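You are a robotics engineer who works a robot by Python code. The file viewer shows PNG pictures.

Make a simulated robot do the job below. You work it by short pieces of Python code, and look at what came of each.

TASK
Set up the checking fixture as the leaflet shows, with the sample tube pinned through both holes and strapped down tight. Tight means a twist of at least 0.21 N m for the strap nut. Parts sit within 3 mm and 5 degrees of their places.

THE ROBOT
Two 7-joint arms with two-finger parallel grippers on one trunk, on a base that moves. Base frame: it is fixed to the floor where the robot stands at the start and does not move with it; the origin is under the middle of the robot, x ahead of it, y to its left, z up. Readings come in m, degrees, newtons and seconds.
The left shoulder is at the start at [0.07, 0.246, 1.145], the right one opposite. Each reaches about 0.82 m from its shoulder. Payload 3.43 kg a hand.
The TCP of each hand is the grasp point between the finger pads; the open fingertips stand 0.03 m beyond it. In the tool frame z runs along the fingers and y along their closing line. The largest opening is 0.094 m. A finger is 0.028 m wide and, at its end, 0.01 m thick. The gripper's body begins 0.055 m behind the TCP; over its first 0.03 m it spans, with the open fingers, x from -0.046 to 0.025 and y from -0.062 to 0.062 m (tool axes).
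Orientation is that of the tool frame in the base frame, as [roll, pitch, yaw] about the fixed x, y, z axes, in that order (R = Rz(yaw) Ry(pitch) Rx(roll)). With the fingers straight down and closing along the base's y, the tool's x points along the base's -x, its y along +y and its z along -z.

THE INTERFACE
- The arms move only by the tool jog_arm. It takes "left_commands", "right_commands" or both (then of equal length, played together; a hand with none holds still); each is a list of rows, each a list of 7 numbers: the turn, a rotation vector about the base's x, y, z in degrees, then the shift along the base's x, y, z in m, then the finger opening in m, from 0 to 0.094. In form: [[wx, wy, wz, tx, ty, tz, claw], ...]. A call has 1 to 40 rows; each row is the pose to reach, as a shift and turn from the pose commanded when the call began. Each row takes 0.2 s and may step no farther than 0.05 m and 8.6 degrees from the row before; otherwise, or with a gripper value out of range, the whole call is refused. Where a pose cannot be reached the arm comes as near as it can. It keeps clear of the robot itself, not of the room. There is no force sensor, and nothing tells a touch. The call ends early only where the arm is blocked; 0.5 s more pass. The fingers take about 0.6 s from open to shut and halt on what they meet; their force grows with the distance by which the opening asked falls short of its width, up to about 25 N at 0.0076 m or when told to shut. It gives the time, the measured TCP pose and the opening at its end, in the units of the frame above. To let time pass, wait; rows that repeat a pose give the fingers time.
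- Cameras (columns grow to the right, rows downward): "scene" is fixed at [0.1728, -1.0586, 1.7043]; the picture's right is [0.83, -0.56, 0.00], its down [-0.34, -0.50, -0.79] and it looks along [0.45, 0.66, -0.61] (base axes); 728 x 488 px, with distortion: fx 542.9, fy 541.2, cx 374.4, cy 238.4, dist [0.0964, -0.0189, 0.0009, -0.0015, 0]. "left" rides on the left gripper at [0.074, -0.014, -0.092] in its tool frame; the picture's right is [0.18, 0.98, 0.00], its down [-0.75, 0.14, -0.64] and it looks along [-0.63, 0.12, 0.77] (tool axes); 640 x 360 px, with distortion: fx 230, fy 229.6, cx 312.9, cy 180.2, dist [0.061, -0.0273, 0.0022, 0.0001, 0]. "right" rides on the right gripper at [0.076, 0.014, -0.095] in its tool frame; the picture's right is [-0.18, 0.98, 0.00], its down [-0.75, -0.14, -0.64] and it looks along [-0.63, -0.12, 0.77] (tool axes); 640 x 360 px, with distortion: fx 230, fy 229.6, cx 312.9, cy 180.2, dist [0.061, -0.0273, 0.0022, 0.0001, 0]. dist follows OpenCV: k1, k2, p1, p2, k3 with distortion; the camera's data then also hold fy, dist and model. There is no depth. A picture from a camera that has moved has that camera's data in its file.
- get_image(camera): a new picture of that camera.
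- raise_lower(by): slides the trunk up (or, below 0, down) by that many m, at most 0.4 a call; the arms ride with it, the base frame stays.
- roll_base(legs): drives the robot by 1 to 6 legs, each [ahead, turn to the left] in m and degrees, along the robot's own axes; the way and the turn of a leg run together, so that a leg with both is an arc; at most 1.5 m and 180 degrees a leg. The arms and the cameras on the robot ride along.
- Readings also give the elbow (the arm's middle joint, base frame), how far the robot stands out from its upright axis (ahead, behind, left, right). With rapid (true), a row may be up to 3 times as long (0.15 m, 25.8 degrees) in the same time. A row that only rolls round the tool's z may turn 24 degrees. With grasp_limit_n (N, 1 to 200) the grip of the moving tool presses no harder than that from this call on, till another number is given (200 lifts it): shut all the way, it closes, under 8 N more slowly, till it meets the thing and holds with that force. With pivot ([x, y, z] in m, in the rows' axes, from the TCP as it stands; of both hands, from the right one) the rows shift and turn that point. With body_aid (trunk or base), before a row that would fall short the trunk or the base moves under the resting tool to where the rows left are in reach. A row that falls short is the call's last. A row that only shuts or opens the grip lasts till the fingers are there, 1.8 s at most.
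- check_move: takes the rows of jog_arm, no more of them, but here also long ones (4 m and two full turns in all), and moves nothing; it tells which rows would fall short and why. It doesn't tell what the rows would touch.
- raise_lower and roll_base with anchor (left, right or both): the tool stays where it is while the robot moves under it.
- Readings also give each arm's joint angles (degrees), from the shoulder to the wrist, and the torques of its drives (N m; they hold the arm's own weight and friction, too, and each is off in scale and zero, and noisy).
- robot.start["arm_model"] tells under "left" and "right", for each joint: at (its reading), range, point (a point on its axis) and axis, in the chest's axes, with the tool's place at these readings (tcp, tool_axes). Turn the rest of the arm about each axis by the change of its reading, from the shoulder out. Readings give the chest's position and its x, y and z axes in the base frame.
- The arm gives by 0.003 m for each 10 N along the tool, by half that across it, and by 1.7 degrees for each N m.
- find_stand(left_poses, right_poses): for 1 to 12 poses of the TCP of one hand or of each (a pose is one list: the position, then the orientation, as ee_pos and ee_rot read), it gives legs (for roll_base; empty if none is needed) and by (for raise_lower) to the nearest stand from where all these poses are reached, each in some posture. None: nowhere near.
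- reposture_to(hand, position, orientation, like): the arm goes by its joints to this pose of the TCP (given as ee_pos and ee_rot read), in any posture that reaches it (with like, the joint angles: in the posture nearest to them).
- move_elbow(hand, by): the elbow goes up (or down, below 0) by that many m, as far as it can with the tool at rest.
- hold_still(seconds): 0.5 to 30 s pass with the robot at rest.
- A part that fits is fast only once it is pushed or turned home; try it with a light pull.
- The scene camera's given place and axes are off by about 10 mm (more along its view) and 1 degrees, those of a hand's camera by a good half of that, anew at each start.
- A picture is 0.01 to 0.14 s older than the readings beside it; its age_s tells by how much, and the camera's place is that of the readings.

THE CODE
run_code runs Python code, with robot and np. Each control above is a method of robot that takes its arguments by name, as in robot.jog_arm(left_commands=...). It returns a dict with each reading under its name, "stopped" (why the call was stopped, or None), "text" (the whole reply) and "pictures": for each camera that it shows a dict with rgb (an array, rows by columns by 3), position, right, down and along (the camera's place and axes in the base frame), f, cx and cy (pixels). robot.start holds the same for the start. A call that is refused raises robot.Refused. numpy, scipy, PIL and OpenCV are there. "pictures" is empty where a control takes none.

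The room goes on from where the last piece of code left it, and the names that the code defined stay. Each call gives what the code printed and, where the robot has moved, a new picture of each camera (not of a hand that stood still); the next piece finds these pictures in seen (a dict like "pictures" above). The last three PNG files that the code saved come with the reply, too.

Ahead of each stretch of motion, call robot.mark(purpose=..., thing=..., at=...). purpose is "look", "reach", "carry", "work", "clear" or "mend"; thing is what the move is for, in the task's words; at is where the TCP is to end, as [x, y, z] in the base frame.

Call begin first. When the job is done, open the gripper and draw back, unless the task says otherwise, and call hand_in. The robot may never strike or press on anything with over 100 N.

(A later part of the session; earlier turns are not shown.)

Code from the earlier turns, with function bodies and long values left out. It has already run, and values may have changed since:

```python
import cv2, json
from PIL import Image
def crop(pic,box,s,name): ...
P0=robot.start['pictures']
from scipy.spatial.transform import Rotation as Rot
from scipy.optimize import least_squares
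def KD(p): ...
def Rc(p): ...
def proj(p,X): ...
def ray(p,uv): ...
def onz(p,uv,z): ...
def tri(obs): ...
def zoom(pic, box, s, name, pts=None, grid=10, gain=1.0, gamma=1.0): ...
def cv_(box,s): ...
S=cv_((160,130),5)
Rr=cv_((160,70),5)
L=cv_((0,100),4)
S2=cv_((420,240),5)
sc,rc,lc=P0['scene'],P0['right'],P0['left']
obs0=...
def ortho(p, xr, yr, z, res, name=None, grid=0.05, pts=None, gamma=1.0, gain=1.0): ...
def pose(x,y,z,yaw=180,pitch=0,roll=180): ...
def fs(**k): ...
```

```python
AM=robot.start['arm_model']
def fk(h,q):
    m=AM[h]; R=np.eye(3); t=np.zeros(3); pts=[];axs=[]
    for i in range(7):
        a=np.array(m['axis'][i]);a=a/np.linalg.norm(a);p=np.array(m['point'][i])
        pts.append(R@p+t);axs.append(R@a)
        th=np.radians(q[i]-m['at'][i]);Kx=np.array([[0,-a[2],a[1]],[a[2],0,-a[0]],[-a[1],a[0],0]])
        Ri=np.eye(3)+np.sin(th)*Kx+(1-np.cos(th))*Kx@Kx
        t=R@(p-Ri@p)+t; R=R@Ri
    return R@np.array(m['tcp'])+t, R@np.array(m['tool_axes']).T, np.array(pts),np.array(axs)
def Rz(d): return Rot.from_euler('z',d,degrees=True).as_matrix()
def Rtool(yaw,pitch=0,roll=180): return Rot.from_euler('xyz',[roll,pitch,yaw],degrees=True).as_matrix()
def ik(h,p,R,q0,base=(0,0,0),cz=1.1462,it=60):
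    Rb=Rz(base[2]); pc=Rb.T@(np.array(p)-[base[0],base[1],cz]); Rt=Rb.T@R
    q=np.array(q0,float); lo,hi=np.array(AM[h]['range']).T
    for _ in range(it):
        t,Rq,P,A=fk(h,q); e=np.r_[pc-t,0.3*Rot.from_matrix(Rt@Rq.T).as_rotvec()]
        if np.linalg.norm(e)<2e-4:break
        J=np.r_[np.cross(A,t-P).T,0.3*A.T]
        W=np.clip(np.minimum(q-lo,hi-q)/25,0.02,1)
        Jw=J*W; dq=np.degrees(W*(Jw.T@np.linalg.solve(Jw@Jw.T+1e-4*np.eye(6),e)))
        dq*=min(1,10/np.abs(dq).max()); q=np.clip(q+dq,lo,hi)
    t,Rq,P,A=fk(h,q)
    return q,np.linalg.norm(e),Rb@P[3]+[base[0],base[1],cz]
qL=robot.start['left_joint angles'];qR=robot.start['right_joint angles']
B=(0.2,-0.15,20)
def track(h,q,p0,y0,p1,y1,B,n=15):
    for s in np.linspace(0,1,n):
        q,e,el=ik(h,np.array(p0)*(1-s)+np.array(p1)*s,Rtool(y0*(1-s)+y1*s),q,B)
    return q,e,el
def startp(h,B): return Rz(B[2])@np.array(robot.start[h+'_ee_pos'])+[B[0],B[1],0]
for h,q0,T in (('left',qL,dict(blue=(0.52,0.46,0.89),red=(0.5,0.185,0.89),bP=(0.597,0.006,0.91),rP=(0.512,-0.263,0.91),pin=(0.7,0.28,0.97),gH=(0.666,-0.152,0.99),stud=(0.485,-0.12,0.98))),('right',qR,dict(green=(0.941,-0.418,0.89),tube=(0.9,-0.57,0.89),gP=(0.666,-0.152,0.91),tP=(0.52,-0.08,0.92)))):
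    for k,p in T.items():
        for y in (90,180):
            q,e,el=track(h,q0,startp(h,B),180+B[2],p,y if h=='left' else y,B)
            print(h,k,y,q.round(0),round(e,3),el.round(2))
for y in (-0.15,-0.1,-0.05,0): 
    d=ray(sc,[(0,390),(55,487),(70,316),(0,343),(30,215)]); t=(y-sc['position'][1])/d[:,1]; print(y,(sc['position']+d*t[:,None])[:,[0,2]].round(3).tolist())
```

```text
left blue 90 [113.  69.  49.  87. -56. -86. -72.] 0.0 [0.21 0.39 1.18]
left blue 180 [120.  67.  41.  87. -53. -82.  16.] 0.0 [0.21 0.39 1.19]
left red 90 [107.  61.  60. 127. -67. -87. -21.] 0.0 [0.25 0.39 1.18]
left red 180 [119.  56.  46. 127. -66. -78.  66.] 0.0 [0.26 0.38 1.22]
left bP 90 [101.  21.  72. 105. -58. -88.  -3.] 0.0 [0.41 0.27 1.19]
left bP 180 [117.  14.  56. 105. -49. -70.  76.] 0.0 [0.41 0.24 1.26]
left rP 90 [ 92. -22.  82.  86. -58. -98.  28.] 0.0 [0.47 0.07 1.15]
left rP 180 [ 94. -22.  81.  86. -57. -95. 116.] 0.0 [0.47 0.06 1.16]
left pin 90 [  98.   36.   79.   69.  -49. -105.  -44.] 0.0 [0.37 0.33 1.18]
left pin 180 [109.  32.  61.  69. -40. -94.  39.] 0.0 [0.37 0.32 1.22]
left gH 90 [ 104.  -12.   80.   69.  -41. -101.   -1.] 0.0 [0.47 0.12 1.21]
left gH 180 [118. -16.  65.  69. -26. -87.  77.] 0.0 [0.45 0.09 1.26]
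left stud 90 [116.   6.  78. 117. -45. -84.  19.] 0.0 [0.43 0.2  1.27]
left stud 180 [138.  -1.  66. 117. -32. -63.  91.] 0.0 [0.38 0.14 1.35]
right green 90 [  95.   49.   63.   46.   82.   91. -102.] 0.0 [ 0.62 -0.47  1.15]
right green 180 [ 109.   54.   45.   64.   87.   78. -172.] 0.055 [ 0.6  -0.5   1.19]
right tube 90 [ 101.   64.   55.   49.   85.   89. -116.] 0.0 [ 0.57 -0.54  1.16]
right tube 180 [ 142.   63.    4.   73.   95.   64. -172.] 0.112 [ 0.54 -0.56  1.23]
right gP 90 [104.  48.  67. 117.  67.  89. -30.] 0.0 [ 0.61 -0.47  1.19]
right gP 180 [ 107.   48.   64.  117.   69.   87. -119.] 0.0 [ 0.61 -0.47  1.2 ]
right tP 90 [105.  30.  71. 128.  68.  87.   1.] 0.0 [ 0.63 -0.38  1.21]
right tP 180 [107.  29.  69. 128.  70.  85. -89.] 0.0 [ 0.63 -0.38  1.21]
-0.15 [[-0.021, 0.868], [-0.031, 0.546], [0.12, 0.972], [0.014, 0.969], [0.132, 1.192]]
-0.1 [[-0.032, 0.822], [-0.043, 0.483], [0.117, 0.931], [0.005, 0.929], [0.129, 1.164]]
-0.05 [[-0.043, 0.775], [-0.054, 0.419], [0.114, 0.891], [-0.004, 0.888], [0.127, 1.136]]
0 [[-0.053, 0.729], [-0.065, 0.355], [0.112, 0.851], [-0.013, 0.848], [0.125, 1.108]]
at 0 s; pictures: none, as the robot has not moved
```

```python
VIEWS={}
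def keep(name,r,h,pic=None):
    p=dict(pic if pic is not None else r['pictures'][h])
    if h!='scene':
        p['tp']=np.array(r[h+'_ee_pos']);p['tR']=Rot.from_euler('xyz',r[h+'_ee_rot'],degrees=True).as_matrix();p['w']=r[h+'_grip_width']
    p['cam']=h; VIEWS[name]=p; return p
keep('L0',robot.start,'left');keep('R0',robot.start,'right');keep('S0',robot.start,'scene')
print(onz(rc,[(0,123),(300,79),(625,41)],0.855))
robot.mark(purpose='reach',thing='blue saddle of the checking fixture',at=[0.52,0.46,0.89])
r=robot.roll_base(legs=[[0,-40],[0.28,0],[0,58]])
print(r['text']); print(r['pictures'].keys())
```

```text
[[ 0.3813 -0.7212  0.855 ]
 [ 0.412  -0.0586  0.855 ]
 [ 0.4519  0.5231  0.855 ]]
clock: 6.5
left_ee_pos: [0.3734, 0.0665, 1.2301]
left_ee_rot: [-179.9, 0.1, -162.2]
left_grip_width: 0.094
left_joint angles: [162.7, 60.2, 76.8, 129.3, 19.7, -133.8, 123.4]
left_joint torques: [4.98, -4.85, 2.82, -6.53, 0.0, 0.05, -0.03]
left_elbow: [0.1838, 0.3193, 1.3029]
right_ee_pos: [0.5585, -0.0919, 1.2343]
right_ee_rot: [180.0, -0.1, -162.3]
right_grip_width: 0.0941
right_joint angles: [137.5, 23.4, 86.3, 96.9, 92.4, 123.5, -146.9]
right_joint torques: [8.95, 2.43, 7.22, -4.64, 0.12, 0.0, 0.02]
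right_elbow: [0.559, -0.422, 1.3481]
trunk travel left (down, up): [-0.725, 0.115]
robot x, y, heading: [0.2142, -0.1819, 17.6]
stands out: [0.416, 0.272, 0.55, 0.396]
chest position: [0.2114, -0.1801, 1.1456]
chest axes: [[0.9528, 0.3036, -0.0002], [-0.3036, 0.9528, 0.0004], [0.0003, -0.0003, 1.0]]
dict_keys([])
at 7 s; pictures: scene, right, left
```

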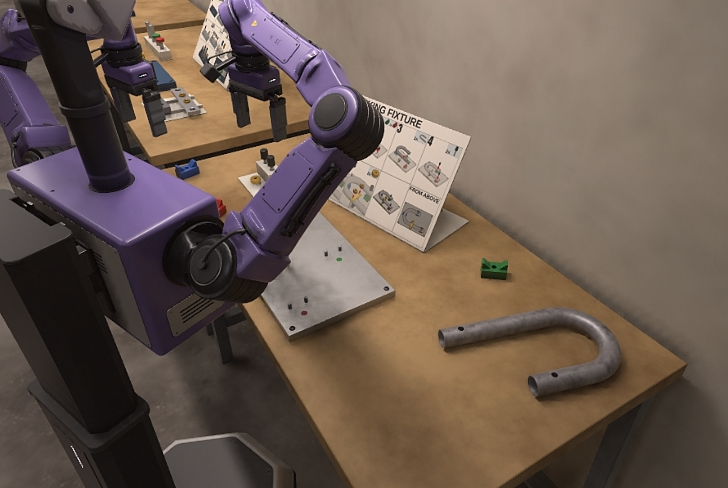

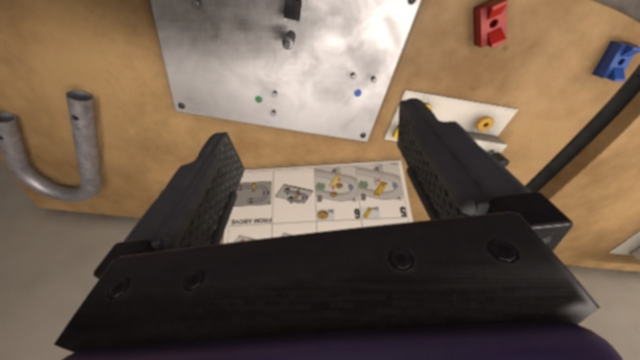

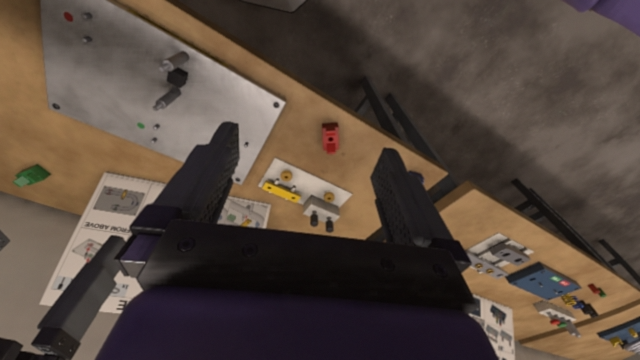

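```python
keep('L1',r,'left',seen['left']);keep('R1',r,'right',seen['right']);keep('S1',r,'scene',seen['scene'])
LAST=r
zoom(VIEWS['L1'],(10,0,410,240),3.6,'a.png',grid=20,gamma=0.7)
zoom(VIEWS['R1'],(140,0,540,240),3.6,'b.png',grid=20,gamma=0.7)
for n in ('L0','L1','R0','R1'):
    p=VIEWS[n]; print(n,p['tR'].T@(p['position']-p['tp']),(p['tR'].T@Rc(p)).T.round(4).tolist())
```

```text
L0 [ 0.0766 -0.014  -0.0919] [[0.1839, 0.9829, -0.001], [-0.7542, 0.1405, -0.6415], [-0.6304, 0.1187, 0.7671]]
L1 [ 0.0741 -0.0141 -0.0914] [[0.1833, 0.983, -0.0007], [-0.7538, 0.1401, -0.642], [-0.631, 0.1182, 0.7667]]
R0 [ 0.0766  0.0138 -0.0933] [[-0.186, 0.9825, -0.0], [-0.7537, -0.1427, -0.6415], [-0.6303, -0.1193, 0.7671]]
R1 [ 0.0764  0.0137 -0.0933] [[-0.1853, 0.9827, -0.001], [-0.7531, -0.1427, -0.6423], [-0.6313, -0.1183, 0.7665]]
at 7 s; pictures: a.png, b.png
```

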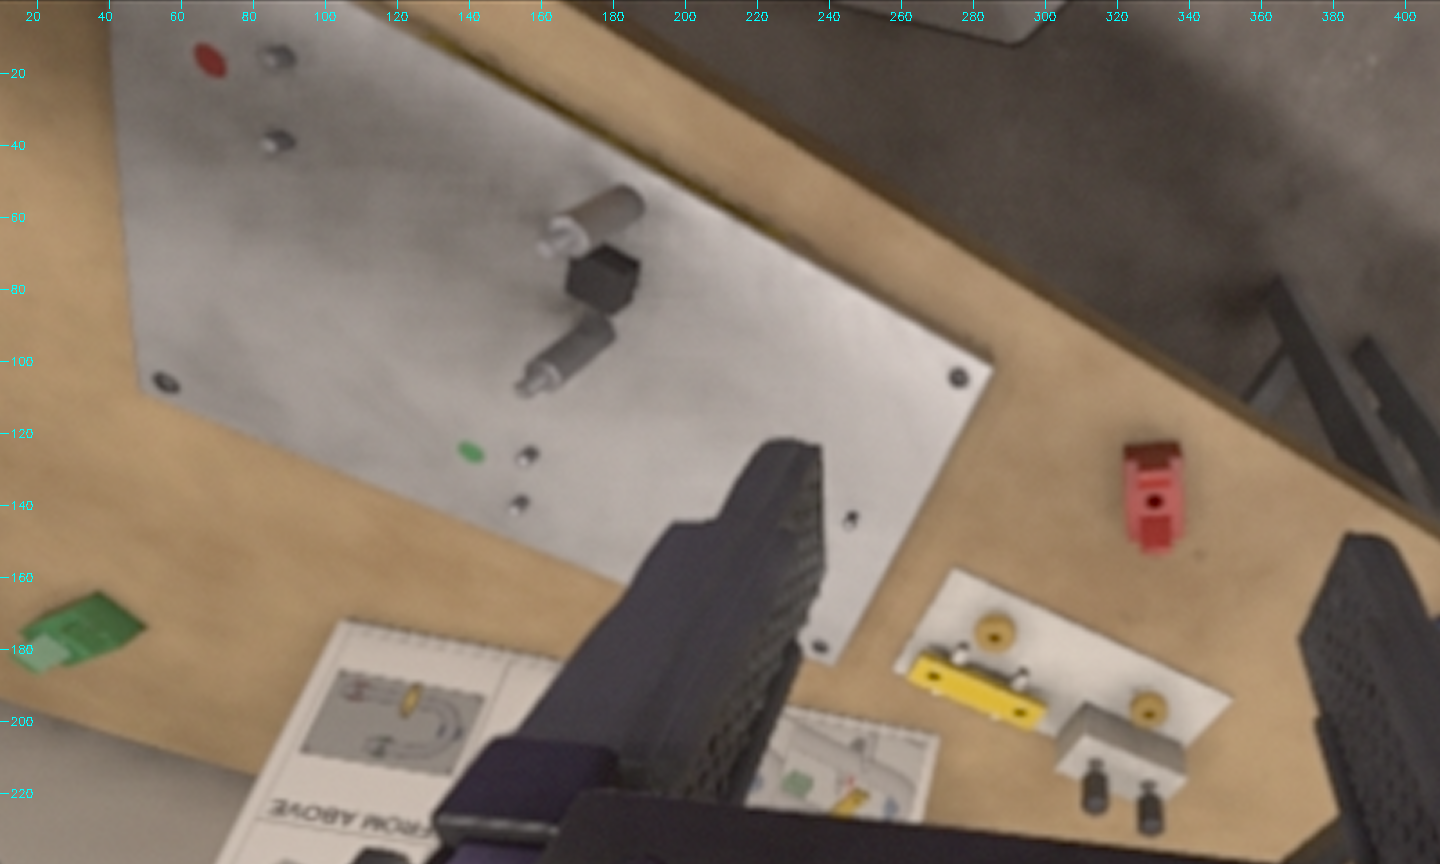

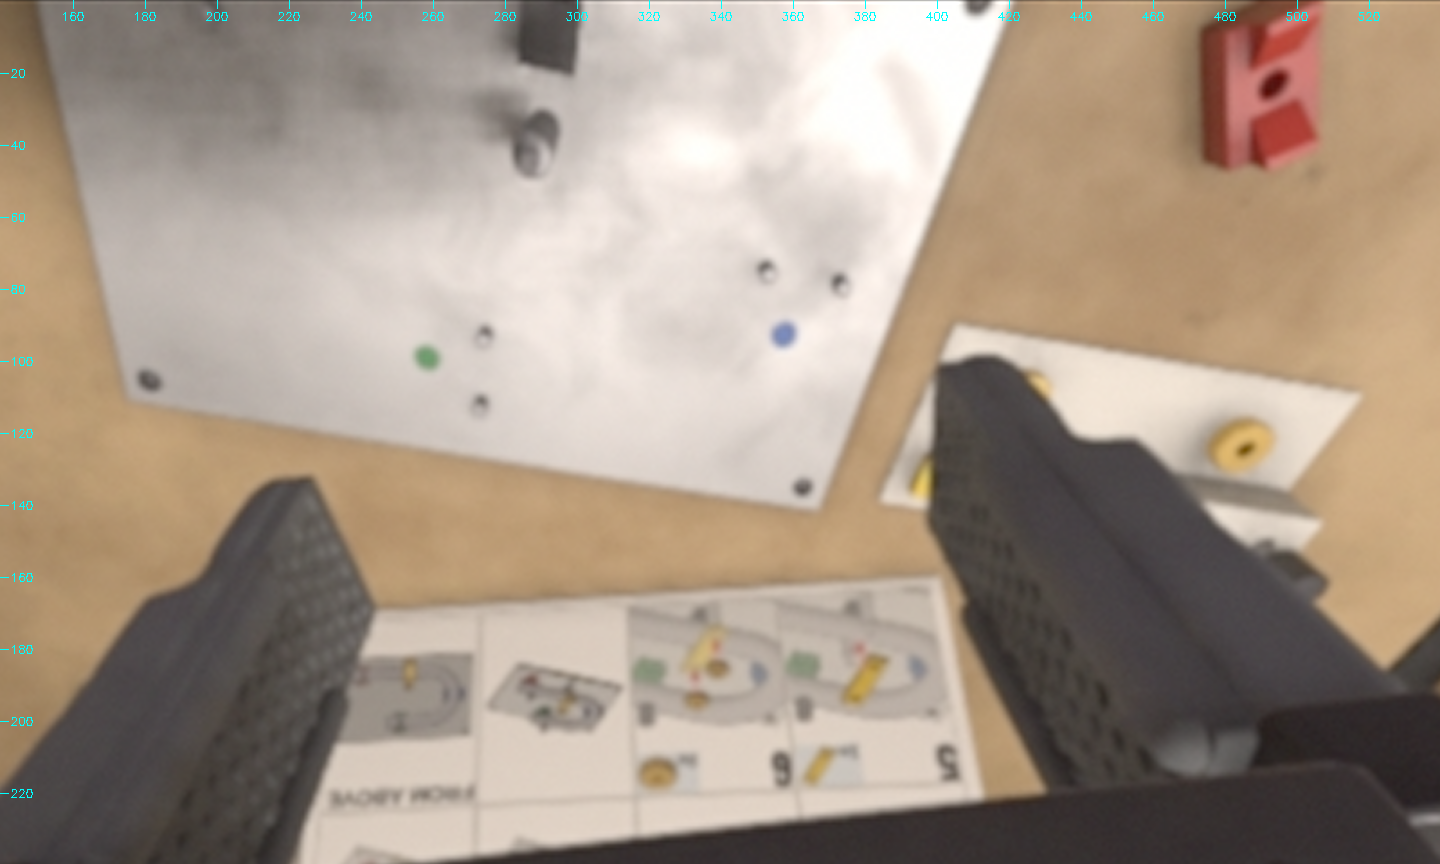

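```python
def blob(p,uv,rad,mode='dark'):
    a=p['rgb'].astype(float); u,v=uv
    for _ in range(3):
        x0,x1,y0,y1=int(u-rad-3),int(u+rad+4),int(v-rad-3),int(v+rad+4)
        x0=max(x0,0);y0=max(y0,0); w=a[y0:y1,x0:x1]; Y,X=np.mgrid[y0:y0+w.shape[0],x0:x0+w.shape[1]]
        d=np.hypot(X-u,Y-v); s=w.sum(2)+1e-6
        f={'dark':-s,'r':w[...,0]/s,'g':w[...,1]/s,'b':w[...,2]/s}[mode]
        ring=(d>rad)&(d<=rad+1.5); bg=np.median(f[ring]); g=(f-bg)*(d<=rad)
        pk=np.percentile(g[d<=rad],92) ; g=np.clip((g/pk-0.25)/0.5,0,1)
        u,v=(g*X).sum()/g.sum(),(g*Y).sum()/g.sum()
    return np.array([u,v])
A=cv_((10,0),3.6);Bb=cv_((140,0),3.6)
OBS={}
def ob(view,name,uv,rad=None,mode='dark',sig=0.3):
    if rad: 
        u2=blob(VIEWS[view],uv,rad,mode)
        if np.linalg.norm(u2-uv)>1.5: print('moved',view,name,np.round(uv,1),u2.round(1))
        uv=u2
    OBS[(view,name)]=(np.array(uv,float),sig)
md={'dB':'b','dG':'g','dR':'r'}
for k in ('sNL','sFL','sFR','sNR','dB','dG','dR'):
    for p,uv in obs0[k]:
        v='S0' if p is sc else 'R0' if p is rc else 'L0'
        ob(v,k,uv,4.5 if k[0]=='d' or v=='R0' else 3.5,md.get(k,'dark'))
for k in ('redhole','nut1','nut2','strap1','strap2','tubeL'):
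    for p,uv in obs0[k]:
        v='S0' if p is sc else 'R0' if p is rc else 'L0'
        ob(v,k,uv,sig=0.6)
ob('L1','dR',A(210,60),7,'r');ob('L1','dG',A(470,452),5.5,'g');ob('L1','sFR',A(165,382),5);ob('L1','sNL',A(958,377),4.5);ob('L1','sFL',A(820,647),3)
ob('L1','redhole',A(1154,501),sig=0.5);ob('L1','nut1',A(994,637),sig=0.5);ob('L1','nut2',A(1148,712),sig=0.5);ob('L1','strap1',A(933,676),sig=0.5);ob('L1','strap2',A(1020,712),sig=0.5)
ob('R1','dG',Bb(427,357),5.5,'g');ob('R1','dB',Bb(783,334),5.5,'b');ob('R1','sFR',Bb(149,380),4.5);ob('R1','sFL',Bb(802,487),4);ob('R1','redhole',Bb(1273,84),sig=0.5);ob('R1','nut2',Bb(1245,449),sig=0.5)
for a,b in (('L0','R0'),('L1','R1')): print(np.linalg.norm(VIEWS[a]['position']-VIEWS[b]['position']))
def avg(ns): 
    p=dict(VIEWS[ns[0]]); p['rgb']=np.mean([VIEWS[n]['rgb'] for n in ns],0).astype(np.uint8); return p
zoom(avg(['L0','L1']),(190,110,430,240),6,'a.png',grid=10,gamma=0.55)
zoom(avg(['R0','R1']),(200,90,440,240),6,'b.png',grid=10,gamma=0.55)
zoom(VIEWS['R1'],(570,20,640,100),10,'c.png',grid=10,gamma=0.7)
```

```text
0.22140501349337147
0.21935366420463556
at 7 s; pictures: a.png, b.png, c.png
```

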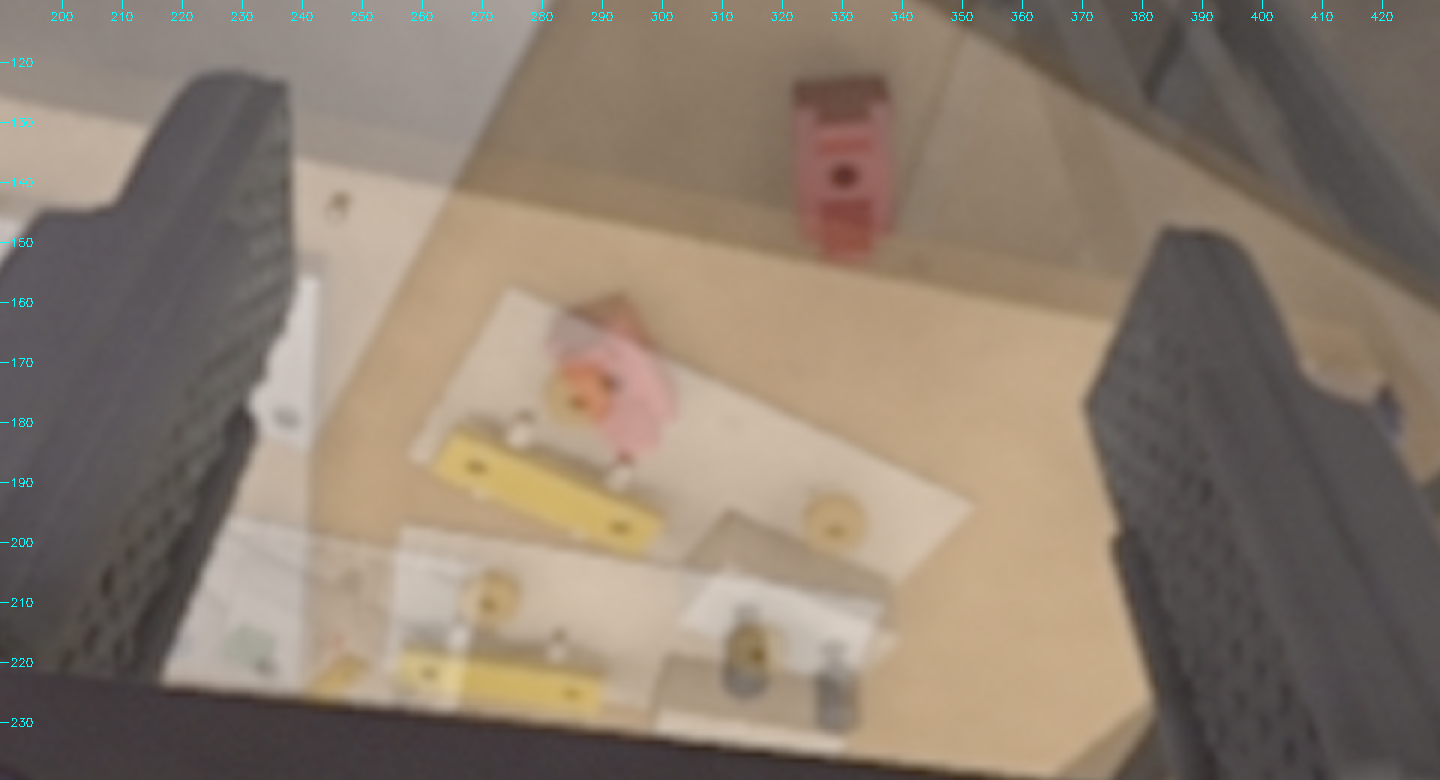

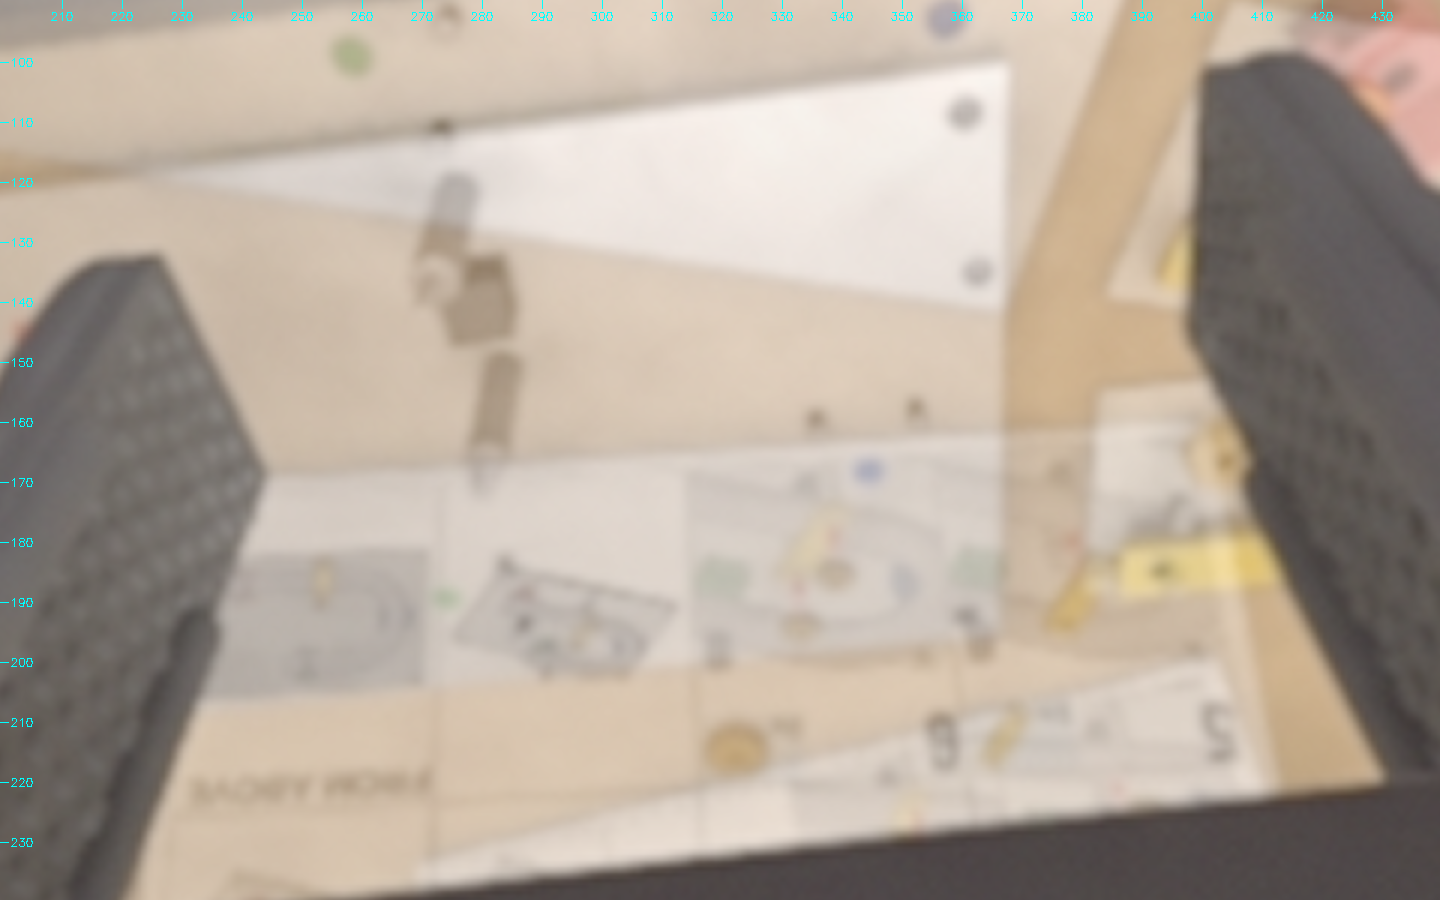

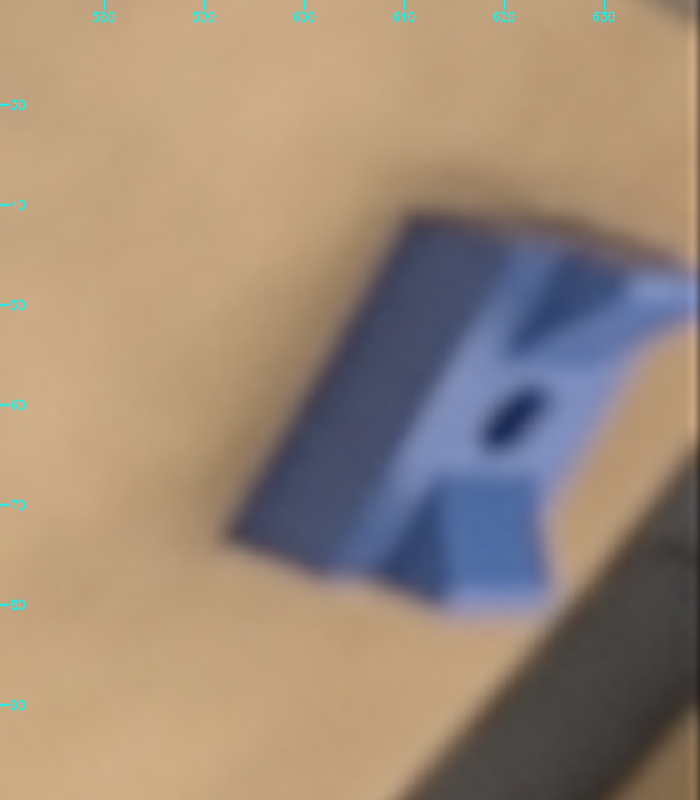

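```python
NOM={}
for h,ns,pos in (('left',['L0','L1'],[0.074,-0.014,-0.092]),('right',['R0','R1'],[0.076,0.014,-0.095])):
    NOM[h]=(np.array(pos),Rot.from_matrix([VIEWS[n]['tR'].T@Rc(VIEWS[n]) for n in ns]).mean().as_matrix())
K0=KD(VIEWS['L0'])
def pj(K,D,Xc):
    Xc=np.atleast_2d(Xc);x=Xc[:,0]/Xc[:,2];y=Xc[:,1]/Xc[:,2];r2=x*x+y*y;k=1+D[0]*r2+D[1]*r2*r2
    return np.c_[K[0,0]*(x*k+2*D[2]*x*y+D[3]*(r2+2*x*x))+K[0,2],K[1,1]*(y*k+D[2]*(r2+2*y*y)+2*D[3]*x*y)+K[1,2]]
def rv(v): return cv2.Rodrigues(np.array(v,float))[0]
def toolpose(p):
    t,R=NOM[p['cam']]; R2=Rc(p)@R.T; Rm=Rot.from_matrix([R2,p['tR']]).mean().as_matrix()
    return 0.5*(p['tp']+p['position']-Rm@t),Rm
TOBS=[('left','tip',(1,-1),0.094,(237.5,123.3),0.6),('left','tip',(-1,-1),0.094,(238.3,155),1.5),('left','tip',(1,1),0.094,(384,147.7),0.6),('left','tip',(-1,1),0.094,(370.5,177),0.6),
('right','tip',(1,-1),0.094,(226.3,132),0.6),('right','tip',(-1,-1),0.094,(243.8,168.5),0.6),('right','tip',(1,1),0.094,(400,101),0.6),('right','tip',(-1,1),0.094,(397.3,144),0.8)]
for h,U in (('left',[(186,244),(249.5,249.8),(387,264.3),(440,270.5)]),('right',[(119,288),(194,279.5),(400.7,258.5),(503.5,250.3)])):
    for i,uv in enumerate(U): TOBS.append((h,'scr',i,0,uv,1.5))
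PLANE=['dB','dG','dR']
EST={}
def BA(verbose=True):
    global EST,CAL,PT
    vs=sorted({v for v,_ in OBS}); names=sorted({n for _,n in OBS}); names=[n for n in names if sum(1 for v in vs if (v,n) in OBS)>=2]
    par={'mleft':np.zeros(6),'mright':np.zeros(6),'scene':np.zeros(6),'tip':np.array([0.012,0,0.03,0]),'scr':np.array([0.025,-0.065,0.04,0.02,-0.02,-0.04]),'zp':np.array([0.872,0.872]),'b0':np.zeros(3)}
    for v in vs:
        if VIEWS[v]['cam']!='scene': par['v'+v]=np.zeros(6)
    for n in names: par['p'+n]=tri([(VIEWS[v],OBS[(v,n)][0]) for v in vs if (v,n) in OBS])[0]
    for k in par:
        if k in EST: par[k]=EST[k].copy()
    keys=list(par); idx=np.cumsum([0]+[len(par[k]) for k in keys])
    TP={v:toolpose(VIEWS[v]) for v in vs if VIEWS[v]['cam']!='scene'}; KS=KD(VIEWS['S0']);RS=Rc(VIEWS['S0'])
    def un(x): return {k:x[idx[i]:idx[i+1]] for i,k in enumerate(keys)}
    def mount(P,h): t,R=NOM[h]; m=P['m'+h]; return t+R@m[:3],R@rv(m[3:])
    def cam(P,v,M):
        p=VIEWS[v]
        if p['cam']=='scene': return p['position']+RS@P['scene'][:3],RS@rv(P['scene'][3:]),KS
        t,R=TP[v]; d=P['v'+v]; t=t+d[:3];R=rv(d[3:])@R
        if v in('L0','R0'): Rb=rv([0,0,P['b0'][2]]); t=Rb@t+np.r_[P['b0'][:2],0];R=Rb@R
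        mt,mR=M[p['cam']]; return t+R@mt,R@mR,K0
    VO={v:[n for n in names if (v,n) in OBS] for v in vs}
    def res(x,det=False):
        P=un(x);out=[];M={h:mount(P,h) for h in NOM};D={}
        for v in vs:
            if not VO[v]: continue
            c,R,KK=cam(P,v,M); e=pj(*KK,(np.array([P['p'+n] for n in VO[v]])-c)@R)-np.array([OBS[(v,n)][0] for n in VO[v]])
            D[v]=dict(zip(VO[v],e.round(1).tolist())); out.append((e/np.array([OBS[(v,n)][1] for n in VO[v]])[:,None]).ravel())
        for h,kind,i,w,uv,s in TOBS:
            T=P['tip'];Sx=P['scr']
            X=[T[1]+i[0]*T[0],i[1]*(w+T[3])/2,T[2]] if kind=='tip' else [Sx[0],-Sx[2+i],Sx[1]]
            e=pj(*K0,(np.array(X)-M[h][0])@M[h][1])[0]-uv; out.append(e/s); D.setdefault(h,[]).append(e.round(1).tolist())
        for h in NOM: out.append(P['m'+h]/np.r_[0.005,0.005,0.012,[0.012]*3])
        out.append(P['scene']/np.r_[0.01,0.01,0.02,[0.02]*3]); out.append((P['tip']-[0.012,0,0.03,0])/[0.003,0.0007,0.001,0.0007]); out.append(P['b0']/[0.003,0.003,0.005])
        out.append((P['scr'][:2]-[0.025,-0.065])/[0.005,0.02])
        for v in TP: out.append(P['v'+v]/np.r_[[0.0008]*3,[0.002]*3])
        out.append([(P['p'+n][2]-P['zp'][0])/0.0002 for n in PLANE if n in names]); out.append([(P['p'+n][2]-P['zp'][1])/0.0003 for n in names if n[:2] in('sN','sF')])
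        return D if det else np.concatenate(out)
    x0=np.concatenate([par[k] for k in keys]); s=least_squares(res,x0,x_scale=0.001,loss='soft_l1',f_scale=2.0,max_nfev=40)
    EST={k:v.copy() for k,v in un(s.x).items()}; CAL={h:mount(EST,h) for h in NOM}; PT={n:EST['p'+n] for n in names}
    sd=un(np.sqrt(np.diag(np.linalg.inv(s.jac.T@s.jac))))
    for v in vs:
        c,R,_=cam(EST,v,CAL); q=dict(VIEWS[v]); q.update(position=c,right=R[:,0],down=R[:,1],along=R[:,2]); CV[v]=q
    print('cost',2*s.cost,'n',len(s.fun)-len(x0))
    for k in ('mleft','mright','scene','tip','scr','zp','b0'): print(k,EST[k],sd[k])
    if verbose:
        for n in names: print(n,PT[n],sd['p'+n])
        for k,v in res(s.x,True).items(): print(k,v)
CV={}
BA()
```

```text
cost 18.68679918437791 n 90
mleft [ 0.0028 -0.0023 -0.013  -0.0021 -0.0047  0.0011] [0.0006 0.001  0.0015 0.0039 0.0031 0.0025]
mright [ 0.0004  0.0025  0.0136 -0.0034 -0.0028 -0.0018] [0.0006 0.001  0.0014 0.0045 0.0041 0.0023]
scene [-0.0023  0.0066 -0.0003  0.0076  0.0081  0.0036] [0.0058 0.0056 0.0077 0.0036 0.0042 0.0033]
tip [0.0128 0.     0.0299 0.0001] [0.0002 0.0007 0.001  0.0007]
scr [ 0.0235 -0.0621  0.0379  0.0207 -0.0212 -0.0385] [0.0012 0.0013 0.0009 0.0006 0.0006 0.0008]
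zp [0.8768 0.8772] [0.0031 0.0031]
b0 [ 0.0017  0.0006 -0.0013] [0.0014 0.0018 0.0023]
dB [0.6363 0.001  0.8768] [0.0024 0.0015 0.0031]
dG [ 0.6721 -0.1854  0.8768] [0.0025 0.002  0.0031]
dR [ 0.5169 -0.2974  0.8768] [0.0019 0.0025 0.0031]
nut1 [0.6566 0.1397 0.8765] [0.0031 0.0019 0.0035]
nut2 [0.67   0.2751 0.8758] [0.0032 0.0027 0.0036]
redhole [0.5076 0.1824 0.8793] [0.0022 0.0018 0.0033]
sFL [0.723  0.0346 0.8772] [0.0029 0.0016 0.0031]
sFR [ 0.7047 -0.3341  0.8772] [0.0027 0.0029 0.0031]
sNL [0.4937 0.0467 0.8772] [0.0018 0.0013 0.0031]
sNR [ 0.4755 -0.3223  0.8772] [0.0019 0.0027 0.0031]
strap1 [0.707  0.1146 0.8815] [0.0033 0.0019 0.0035]
strap2 [0.7099 0.1861 0.8821] [0.0036 0.0023 0.0036]
tubeL [ 0.7477 -0.5309  0.8942] [0.0034 0.0041 0.0035]
L0 {'dG': [-0.1, 0.1], 'dR': [0.1, 0.0], 'nut1': [-0.1, 0.2], 'nut2': [-0.0, 0.4], 'redhole': [0.0, 0.0], 'sFL': [0.0, -0.4], 'sFR': [-0.0, 0.0], 'sNR': [0.0, -0.0], 'strap1': [0.0, 0.2], 'strap2': [-0.2, 0.2], 'tubeL': [0.0, 0.2]}
L1 {'dG': [-0.0, -0.1], 'dR': [0.0, -0.0], 'nut1': [-0.1, -0.1], 'nut2': [0.2, 0.3], 'redhole': [0.1, -0.1], 'sFL': [-0.1, 0.1], 'sFR': [-0.0, 0.0], 'sNL': [-0.1, -0.0], 'strap1': [0.0, -0.1], 'strap2': [0.2, 0.0]}
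R0 {'dB': [-0.0, 0.1], 'dG': [0.0, 0.2], 'nut1': [0.3, -0.1], 'redhole': [0.0, 0.3], 'sFL': [-0.1, -0.3], 'sNL': [0.1, -0.0], 'sNR': [-0.0, -0.0], 'strap1': [-0.0, 0.0]}
R1 {'dB': [0.1, -0.1], 'dG': [0.0, 0.0], 'nut2': [-0.2, -0.2], 'redhole': [-0.1, 0.0], 'sFL': [0.1, 0.1], 'sFR': [-0.0, 0.0]}
S0 {'dB': [0.0, 0.0], 'dG': [-0.1, 0.0], 'dR': [0.0, 0.1], 'nut1': [0.1, 0.1], 'nut2': [-0.1, 0.3], 'redhole': [-0.3, 0.1], 'sFL': [0.2, -0.3], 'sFR': [-0.1, -0.0], 'sNL': [0.0, -0.1], 'sNR': [0.0, -0.0], 'strap1': [-0.0, 0.0], 'strap2': [0.0, 0.2], 'tubeL': [-0.1, 0.1]}
left [[0.0, 0.1], [0.4, 2.6], [-0.2, -0.3], [0.0, 0.0], [-0.0, -0.0], [-0.1, -0.1], [0.2, -0.1], [0.3, -0.0]]
right [[-0.1, 0.0], [-0.1, -0.4], [0.1, 0.1], [0.2, 0.2], [-0.0, -0.2], [0.1, -0.1], [-0.1, 0.2], [-0.1, 0.1]]
at 7 s; pictures: none, as the robot has not moved
```

```python
def cal(p):
    t,R=toolpose(p); mt,mR=CAL[p['cam']]; q=dict(p); Rw=R@mR
    q.update(position=t+R@mt,right=Rw[:,0],down=Rw[:,1],along=Rw[:,2],T=t,TR=R); return q
CMD={}
for h,v in (('left','L1'),('right','R1')):
    t,R=toolpose(VIEWS[v]); t=t+EST['v'+v][:3]; CMD[h]=np.r_[t,197.7,0,0,0.094]   # x y z yaw tiltx tilty claw
def Rof(c): return Rot.from_rotvec(np.radians([c[4],c[5],0])).as_matrix()@Rtool(c[3])
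def plan(h,wps,v=0.04,w=7.0,blend=0.05,ramp=2.0,hold=0):
    W=[CMD[h].copy()]
    for k in wps:
        c=W[-1].copy()
        if 'p' in k:c[:3]=k['p']
        if 'd' in k:c[:3]+=k['d']
        if 'yaw' in k:c[3]=k['yaw']
        if 'dyaw' in k:c[3]+=k['dyaw']
        if 'tilt' in k:c[4:6]=k['tilt']
        if 'g' in k:c[6]=k['g']
        W.append(c)
    D=[W[0]]
    for i in range(1,len(W)):
        a,b=W[i-1],W[i]
        if i<len(W)-1:
            c=W[i+1];l1=np.linalg.norm((b-a)[:3])+1e-9;l2=np.linalg.norm((c-b)[:3])+1e-9;bl=wps[i-1].get('b',blend)
            f1=min(bl/l1,0.5 if i>1 else 0.8);f2=min(bl/l2,0.5 if i<len(W)-2 else 0.8)
            s=b+(a-b)*f1;e=b+(c-b)*f2
            D+=list(np.linspace(D[-1],s,30)[1:]); D+=[(1-t)**2*s+2*t*(1-t)*b+t*t*e for t in np.linspace(0,1,30)[1:]]
        else: D+=list(np.linspace(D[-1],b,30)[1:])
    D=np.array(D);d=np.diff(D,axis=0)
    ds=np.maximum(np.maximum(np.linalg.norm(d[:,:3],axis=1)/v,np.linalg.norm(d[:,3:6],axis=1)/w),np.abs(d[:,6])/0.05)+1e-9
    s=np.r_[0,np.cumsum(ds)];L=s[-1]; ra=min(ramp,L); n=max(1,int(np.ceil(L+ra-1e-6)))
    tt=np.linspace(0,n,n*50+1); vel=np.minimum(1,np.minimum(tt,n-tt)/max(ra,1e-3)); S_=np.r_[0,np.cumsum((vel[1:]+vel[:-1])/2)];S_=S_/S_[-1]*L
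    sk=S_[50::50]; P=np.array([np.interp(sk,s,D[:,j]) for j in range(7)]).T
    P[-1]=W[-1]
    if hold:P=np.r_[P,[P[-1]]*hold]
    return P
def rows(h,P):
    c=CMD[h];out=[]
    for q in P:
        rvv=Rot.from_matrix(Rof(q)@Rof(c).T).as_rotvec(degrees=True); a=np.linalg.norm(rvv)
        if abs(q[3]-c[3])>170 and rvv[2]*(q[3]-c[3])<0: rvv=rvv/a*(a-360)
        out.append([*map(float,rvv),*map(float,q[:3]-c[:3]),float(np.clip(q[6],0,0.094))])
    return out
def chk(h,P):
    r=robot.check_move(**{h+'_commands':rows(h,P)}); print(len(P),'rows;',r['text'])
LOG=[]
def run(h,P,name=None,**kw):
    global LAST
    r=robot.jog_arm(**{h+'_commands':rows(h,P)},**kw); LAST=r
    if r['stopped']: print('STOPPED',r['stopped'],'\n',r['text'])
    else: CMD[h]=P[-1].copy()
    R=Rot.from_euler('xyz',r[h+'_ee_rot'],degrees=True).as_matrix()
    print('t',r['clock'],'cmd',CMD[h],'err mm',((np.array(r[h+'_ee_pos'])-CMD[h][:3])*1000).round(1),'rot',Rot.from_matrix(R@Rof(CMD[h]).T).as_rotvec(degrees=True).round(2),'w',r[h+'_grip_width'])
    print('  q',r[h+'_joint angles'],'tq',r[h+'_joint torques'],'el',r[h+'_elbow'])
    LOG.append((h,CMD[h].copy(),{k:v for k,v in r.items() if k!='pictures'}))
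    if name: snap(h,name)
    return r
def snap(h,name):
    g=robot.get_image(camera=h); 
    p=keep(name,g if h+'_ee_pos' in g else LAST,h,g['pictures'][h])
    if h!='scene': p['cmd']=CMD[h].copy(); CV[name]=cal(p)
    else:
        q=dict(CV['S0']);q['rgb']=p['rgb'];CV[name]=q
    return p
print('blue',tri([(CV['R1'],(620.8,61.3)),(CV['R0'],(579.5,87.5)),(CV['S0'],S(135,189))]))
print('blue axis',onz(CV['R1'],[(610,41),(592,73.5)],0.86))
print('green',onz(CV['S0'],[S2(370,133)],0.879),onz(CV['S0'],[S2(306,187),S2(432,196)],0.86),onz(CV['L1'],[A(100,592),A(146,627)],0.86))
print('green corner',tri([(CV['S0'],S2(306,187)),(CV['L1'],A(146,627))]),tri([(CV['S0'],S2(432,196)),(CV['L1'],A(100,592))]))
P=plan('right',[dict(p=[0.80,-0.36,1.16],yaw=150),dict(p=[0.945,-0.425,0.975],yaw=138,g=0.06)],blend=0.15)
chk('right',P)
```

```text
blue (array([0.5266, 0.4353, 0.8807]), [array([0.1, 0.2]), array([-0.3, -0.3]), array([ 0. , -0.1])])
blue axis [[0.5023 0.4109 0.86  ]
 [0.5567 0.422  0.86  ]]
green [[ 0.9557 -0.4162  0.879 ]] [[ 0.9213 -0.4128  0.86  ]
 [ 0.965  -0.4503  0.86  ]] [[ 0.9205 -0.409   0.86  ]
 [ 0.9428 -0.3853  0.86  ]]
green corner (array([ 0.9474, -0.394 ,  0.845 ]), [array([ 1.7, -3.6]), array([ 1.1, -3.6])]) (array([ 0.974 , -0.4393,  0.834 ]), [array([-2.3,  4.3]), array([-1.5,  4.2])])
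17 rows; every row is in reach
at 7 s; pictures: scene
```

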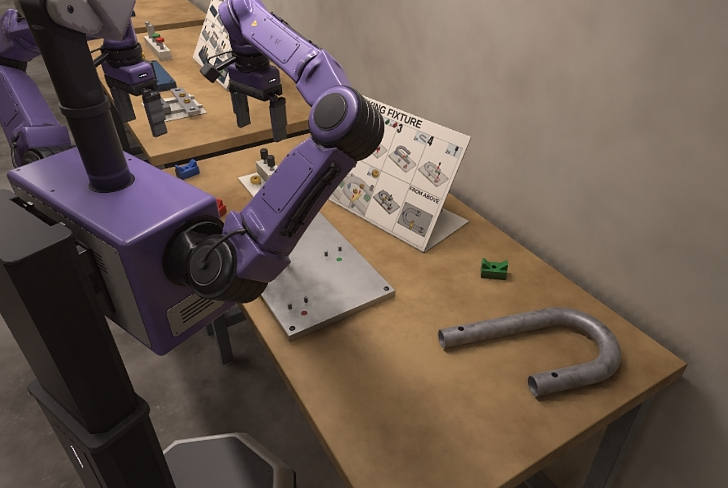

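```python
print('leaflet TR',tri([(CV['S0'],(470.5,136.2)),(CV['L1'],(40,303))]),'BR',tri([(CV['S0'],(424,251.5)),(CV['L1'],A(342,620))]))
P=plan('right',[dict(p=[0.80,-0.39,1.16],yaw=150),dict(p=[0.955,-0.418,0.965],yaw=139.4,g=0.06)],blend=0.15)
P2=plan('right',[dict(p=[0.80,-0.39,1.16],yaw=150),dict(p=[0.955,-0.418,0.965],yaw=139.4,g=0.06),dict(p=[0.956,-0.418,0.893])],blend=0.15)
c=robot.check_move(right_commands=rows('right',P2))['text'];print(c)
if 'every row' in c:
    robot.mark(purpose='reach',thing='green saddle',at=[0.956,-0.418,0.893])
    run('right',P,'R2')
    zoom(VIEWS['R2'],(240,70,400,190),8,'a.png')
```

```text
leaflet TR (array([ 1.0169, -0.2323,  1.1201]), [array([-0.1,  0.3]), array([-0.1,  0.4])]) BR (array([ 0.8713, -0.2639,  0.8606]), [array([-0.1,  0.2]), array([-0.1,  0.2])])
every row is in reach
t 11.4 cmd [  0.955  -0.418   0.965 139.4     0.      0.      0.06 ] err mm [-0.4  1.   0.3] rot [-0.14 -0.01 -0.  ] w 0.0597
  q [103.1, 40.6, 59.8, 43.0, 81.8, 100.0, -154.1] tq [15.14, -3.98, 6.17, -2.98, 0.07, 0.08, 0.01] el [0.625, -0.481, 1.1853]
at 11 s; pictures: scene, right, a.png
```

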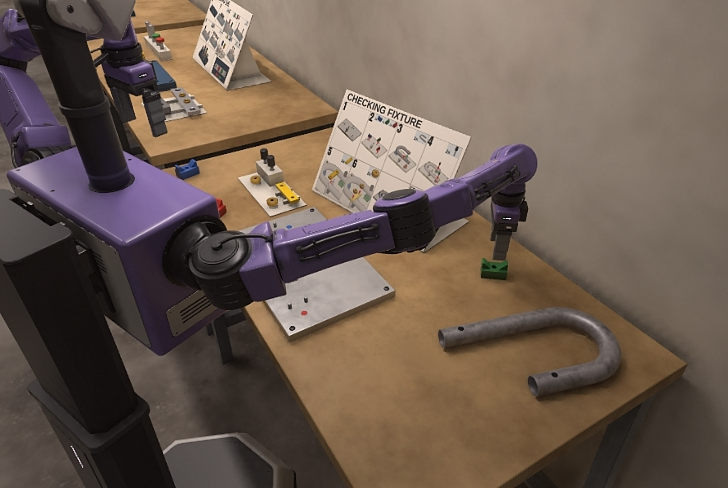

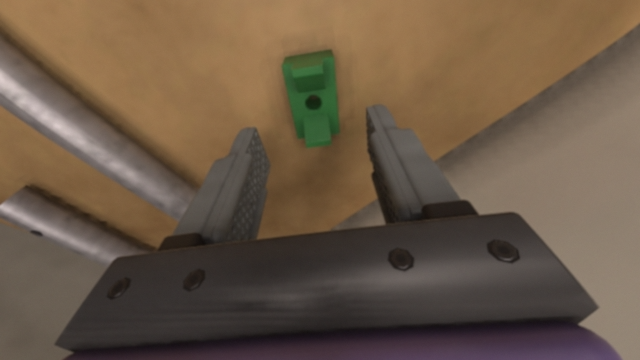

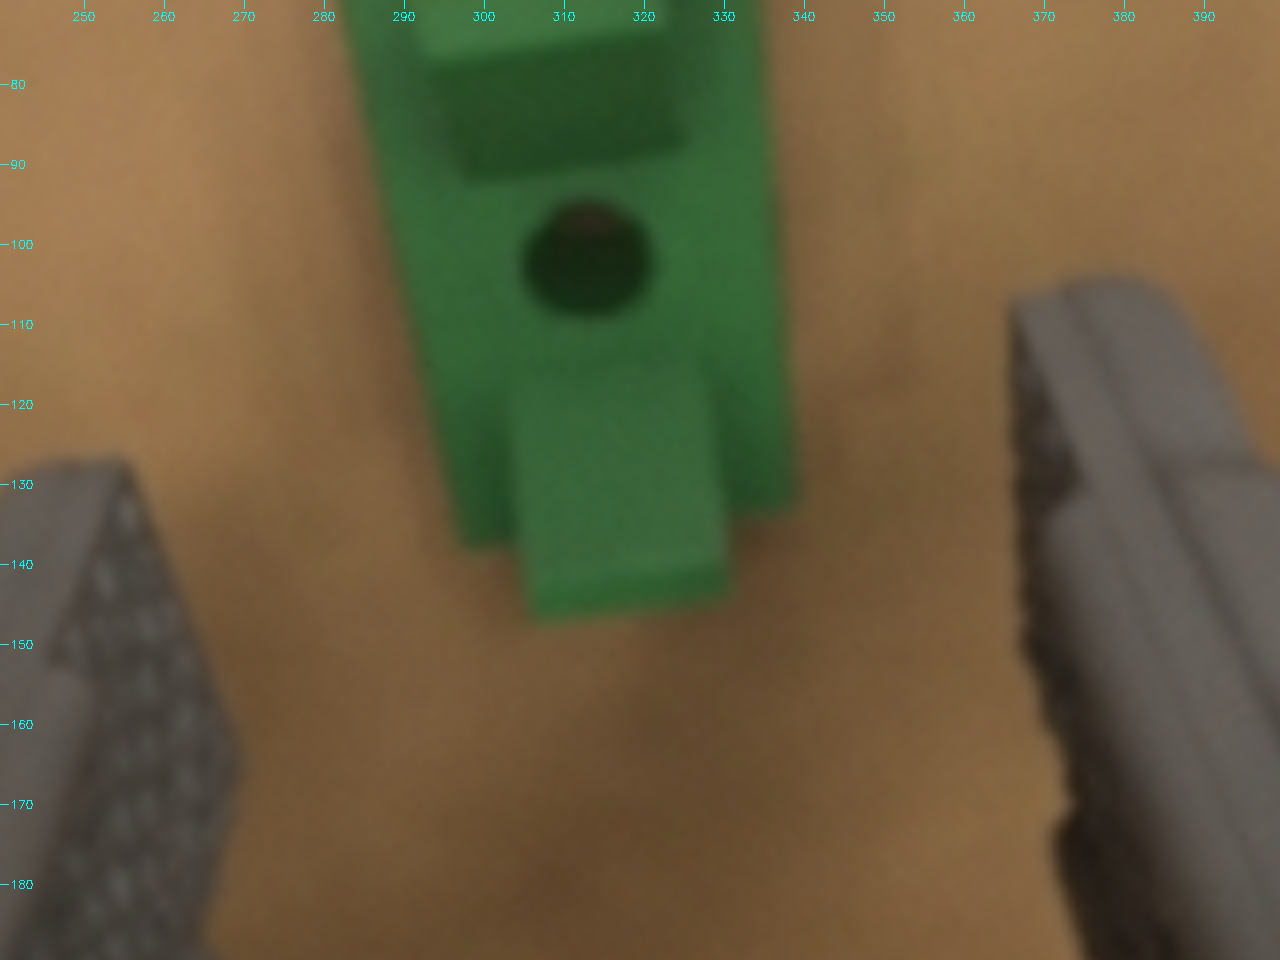

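```python
zoom(VIEWS['R2'],(260,40,360,155),10,'a.png',gamma=0.7)
zoom(VIEWS['S0'],(470,250,520,290),24,'b.png',gamma=0.6,grid=5)
Z=cv_((240,70),8)
TOBS+=[('right','tip',(1,-1),0.0598,Z(127,458),0.6),('right','tip',(-1,-1),0.0598,Z(243,765),0.8),('right','tip',(1,1),0.0598,Z(1008,298),0.6),('right','tip',(-1,1),0.0598,Z(1020,655),0.8)]
ob('R2','greenhole',Z(588,259),sig=0.3); ob('S0','greenhole',S2(370,133),sig=0.4)
ob('R2','tubeS',(36.5,233),sig=0.7); ob('S0','tubeS',S2(673,674),sig=0.5)
BA()
```

```text
cost 26.804531346823286 n 100
mleft [ 0.0028 -0.0024 -0.0131 -0.002  -0.0049  0.0016] [0.0005 0.001  0.0014 0.0038 0.0029 0.0024]
mright [ 0.0005  0.0025  0.0136 -0.0029 -0.0032 -0.002 ] [0.0006 0.001  0.0013 0.004  0.0037 0.0022]
scene [-0.0028  0.0074 -0.0003  0.0079  0.0084  0.004 ] [0.0055 0.0055 0.0036 0.0034 0.0039 0.0032]
tip [0.013  0.     0.0299 0.0001] [0.0002 0.0007 0.001  0.0006]
scr [ 0.0234 -0.062   0.0381  0.0208 -0.0213 -0.0387] [0.0011 0.0013 0.0009 0.0006 0.0005 0.0007]
zp [0.8766 0.877 ] [0.0027 0.0027]
b0 [ 0.0018  0.0007 -0.0015] [0.0014 0.0017 0.0022]
dB [0.6361 0.0009 0.8766] [0.0017 0.0014 0.0027]
dG [ 0.6718 -0.1856  0.8766] [0.0017 0.0016 0.0027]
dR [ 0.5166 -0.2975  0.8767] [0.0016 0.0021 0.0027]
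greenhole [ 0.9537 -0.4179  0.8806] [0.0014 0.0015 0.0041]
nut1 [0.6564 0.1396 0.8764] [0.0024 0.0019 0.0031]
nut2 [0.6699 0.2749 0.8757] [0.0024 0.0025 0.0031]
redhole [0.5074 0.1823 0.8792] [0.0018 0.0017 0.0027]
sFL [0.7228 0.0345 0.8771] [0.0019 0.0016 0.0027]
sFR [ 0.7044 -0.3343  0.877 ] [0.0018 0.0021 0.0027]
sNL [0.4936 0.0466 0.877 ] [0.0015 0.0013 0.0027]
sNR [ 0.4751 -0.3224  0.8771] [0.0017 0.0022 0.0027]
strap1 [0.7069 0.1144 0.8814] [0.0025 0.0019 0.0031]
strap2 [0.7098 0.1859 0.882 ] [0.0027 0.0022 0.0031]
tubeL [ 0.7472 -0.5312  0.8939] [0.0023 0.0028 0.0031]
tubeS [ 0.8105 -0.7122  0.8945] [0.0021 0.0034 0.0022]
L0 {'dG': [-0.0, 0.1], 'dR': [0.1, 0.0], 'nut1': [-0.1, 0.1], 'nut2': [-0.0, 0.4], 'redhole': [0.0, -0.0], 'sFL': [0.0, -0.4], 'sFR': [-0.0, 0.0], 'sNR': [0.0, -0.0], 'strap1': [0.0, 0.2], 'strap2': [-0.2, 0.2], 'tubeL': [0.0, 0.2]}
L1 {'dG': [-0.0, -0.1], 'dR': [0.0, -0.0], 'nut1': [-0.1, -0.1], 'nut2': [0.2, 0.3], 'redhole': [0.0, -0.1], 'sFL': [-0.0, 0.0], 'sFR': [-0.0, 0.0], 'sNL': [-0.1, -0.0], 'strap1': [0.0, -0.1], 'strap2': [0.2, 0.0]}
R0 {'dB': [-0.0, 0.1], 'dG': [0.0, 0.2], 'nut1': [0.3, -0.1], 'redhole': [0.0, 0.3], 'sFL': [-0.1, -0.3], 'sNL': [0.1, -0.0], 'sNR': [-0.0, -0.0], 'strap1': [-0.0, 0.0]}
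R1 {'dB': [0.1, -0.1], 'dG': [0.0, 0.0], 'nut2': [-0.2, -0.2], 'redhole': [-0.0, 0.1], 'sFL': [0.1, 0.1], 'sFR': [-0.0, 0.0]}
R2 {'greenhole': [-0.0, -0.0], 'tubeS': [0.0, 0.1]}
S0 {'dB': [0.0, 0.0], 'dG': [-0.1, 0.0], 'dR': [0.0, 0.1], 'greenhole': [0.1, -0.0], 'nut1': [0.1, 0.1], 'nut2': [-0.1, 0.3], 'redhole': [-0.4, 0.1], 'sFL': [0.2, -0.2], 'sFR': [-0.1, -0.1], 'sNL': [0.0, -0.1], 'sNR': [0.1, -0.0], 'strap1': [-0.0, 0.1], 'strap2': [0.0, 0.2], 'tubeL': [-0.1, 0.1], 'tubeS': [-0.1, 0.0]}
left [[0.1, 0.0], [0.4, 3.1], [-0.1, -0.5], [-0.1, 0.3], [-0.0, -0.0], [-0.1, -0.1], [0.3, -0.1], [0.3, -0.1]]
right [[-0.3, -0.1], [0.0, 0.0], [0.0, -0.0], [0.1, 0.7], [0.0, -0.2], [0.1, -0.1], [-0.1, 0.3], [-0.1, 0.2], [0.0, 0.1], [0.1, -0.7], [0.0, 0.5], [0.2, -2.0]]
at 11 s; pictures: a.png, b.png
```

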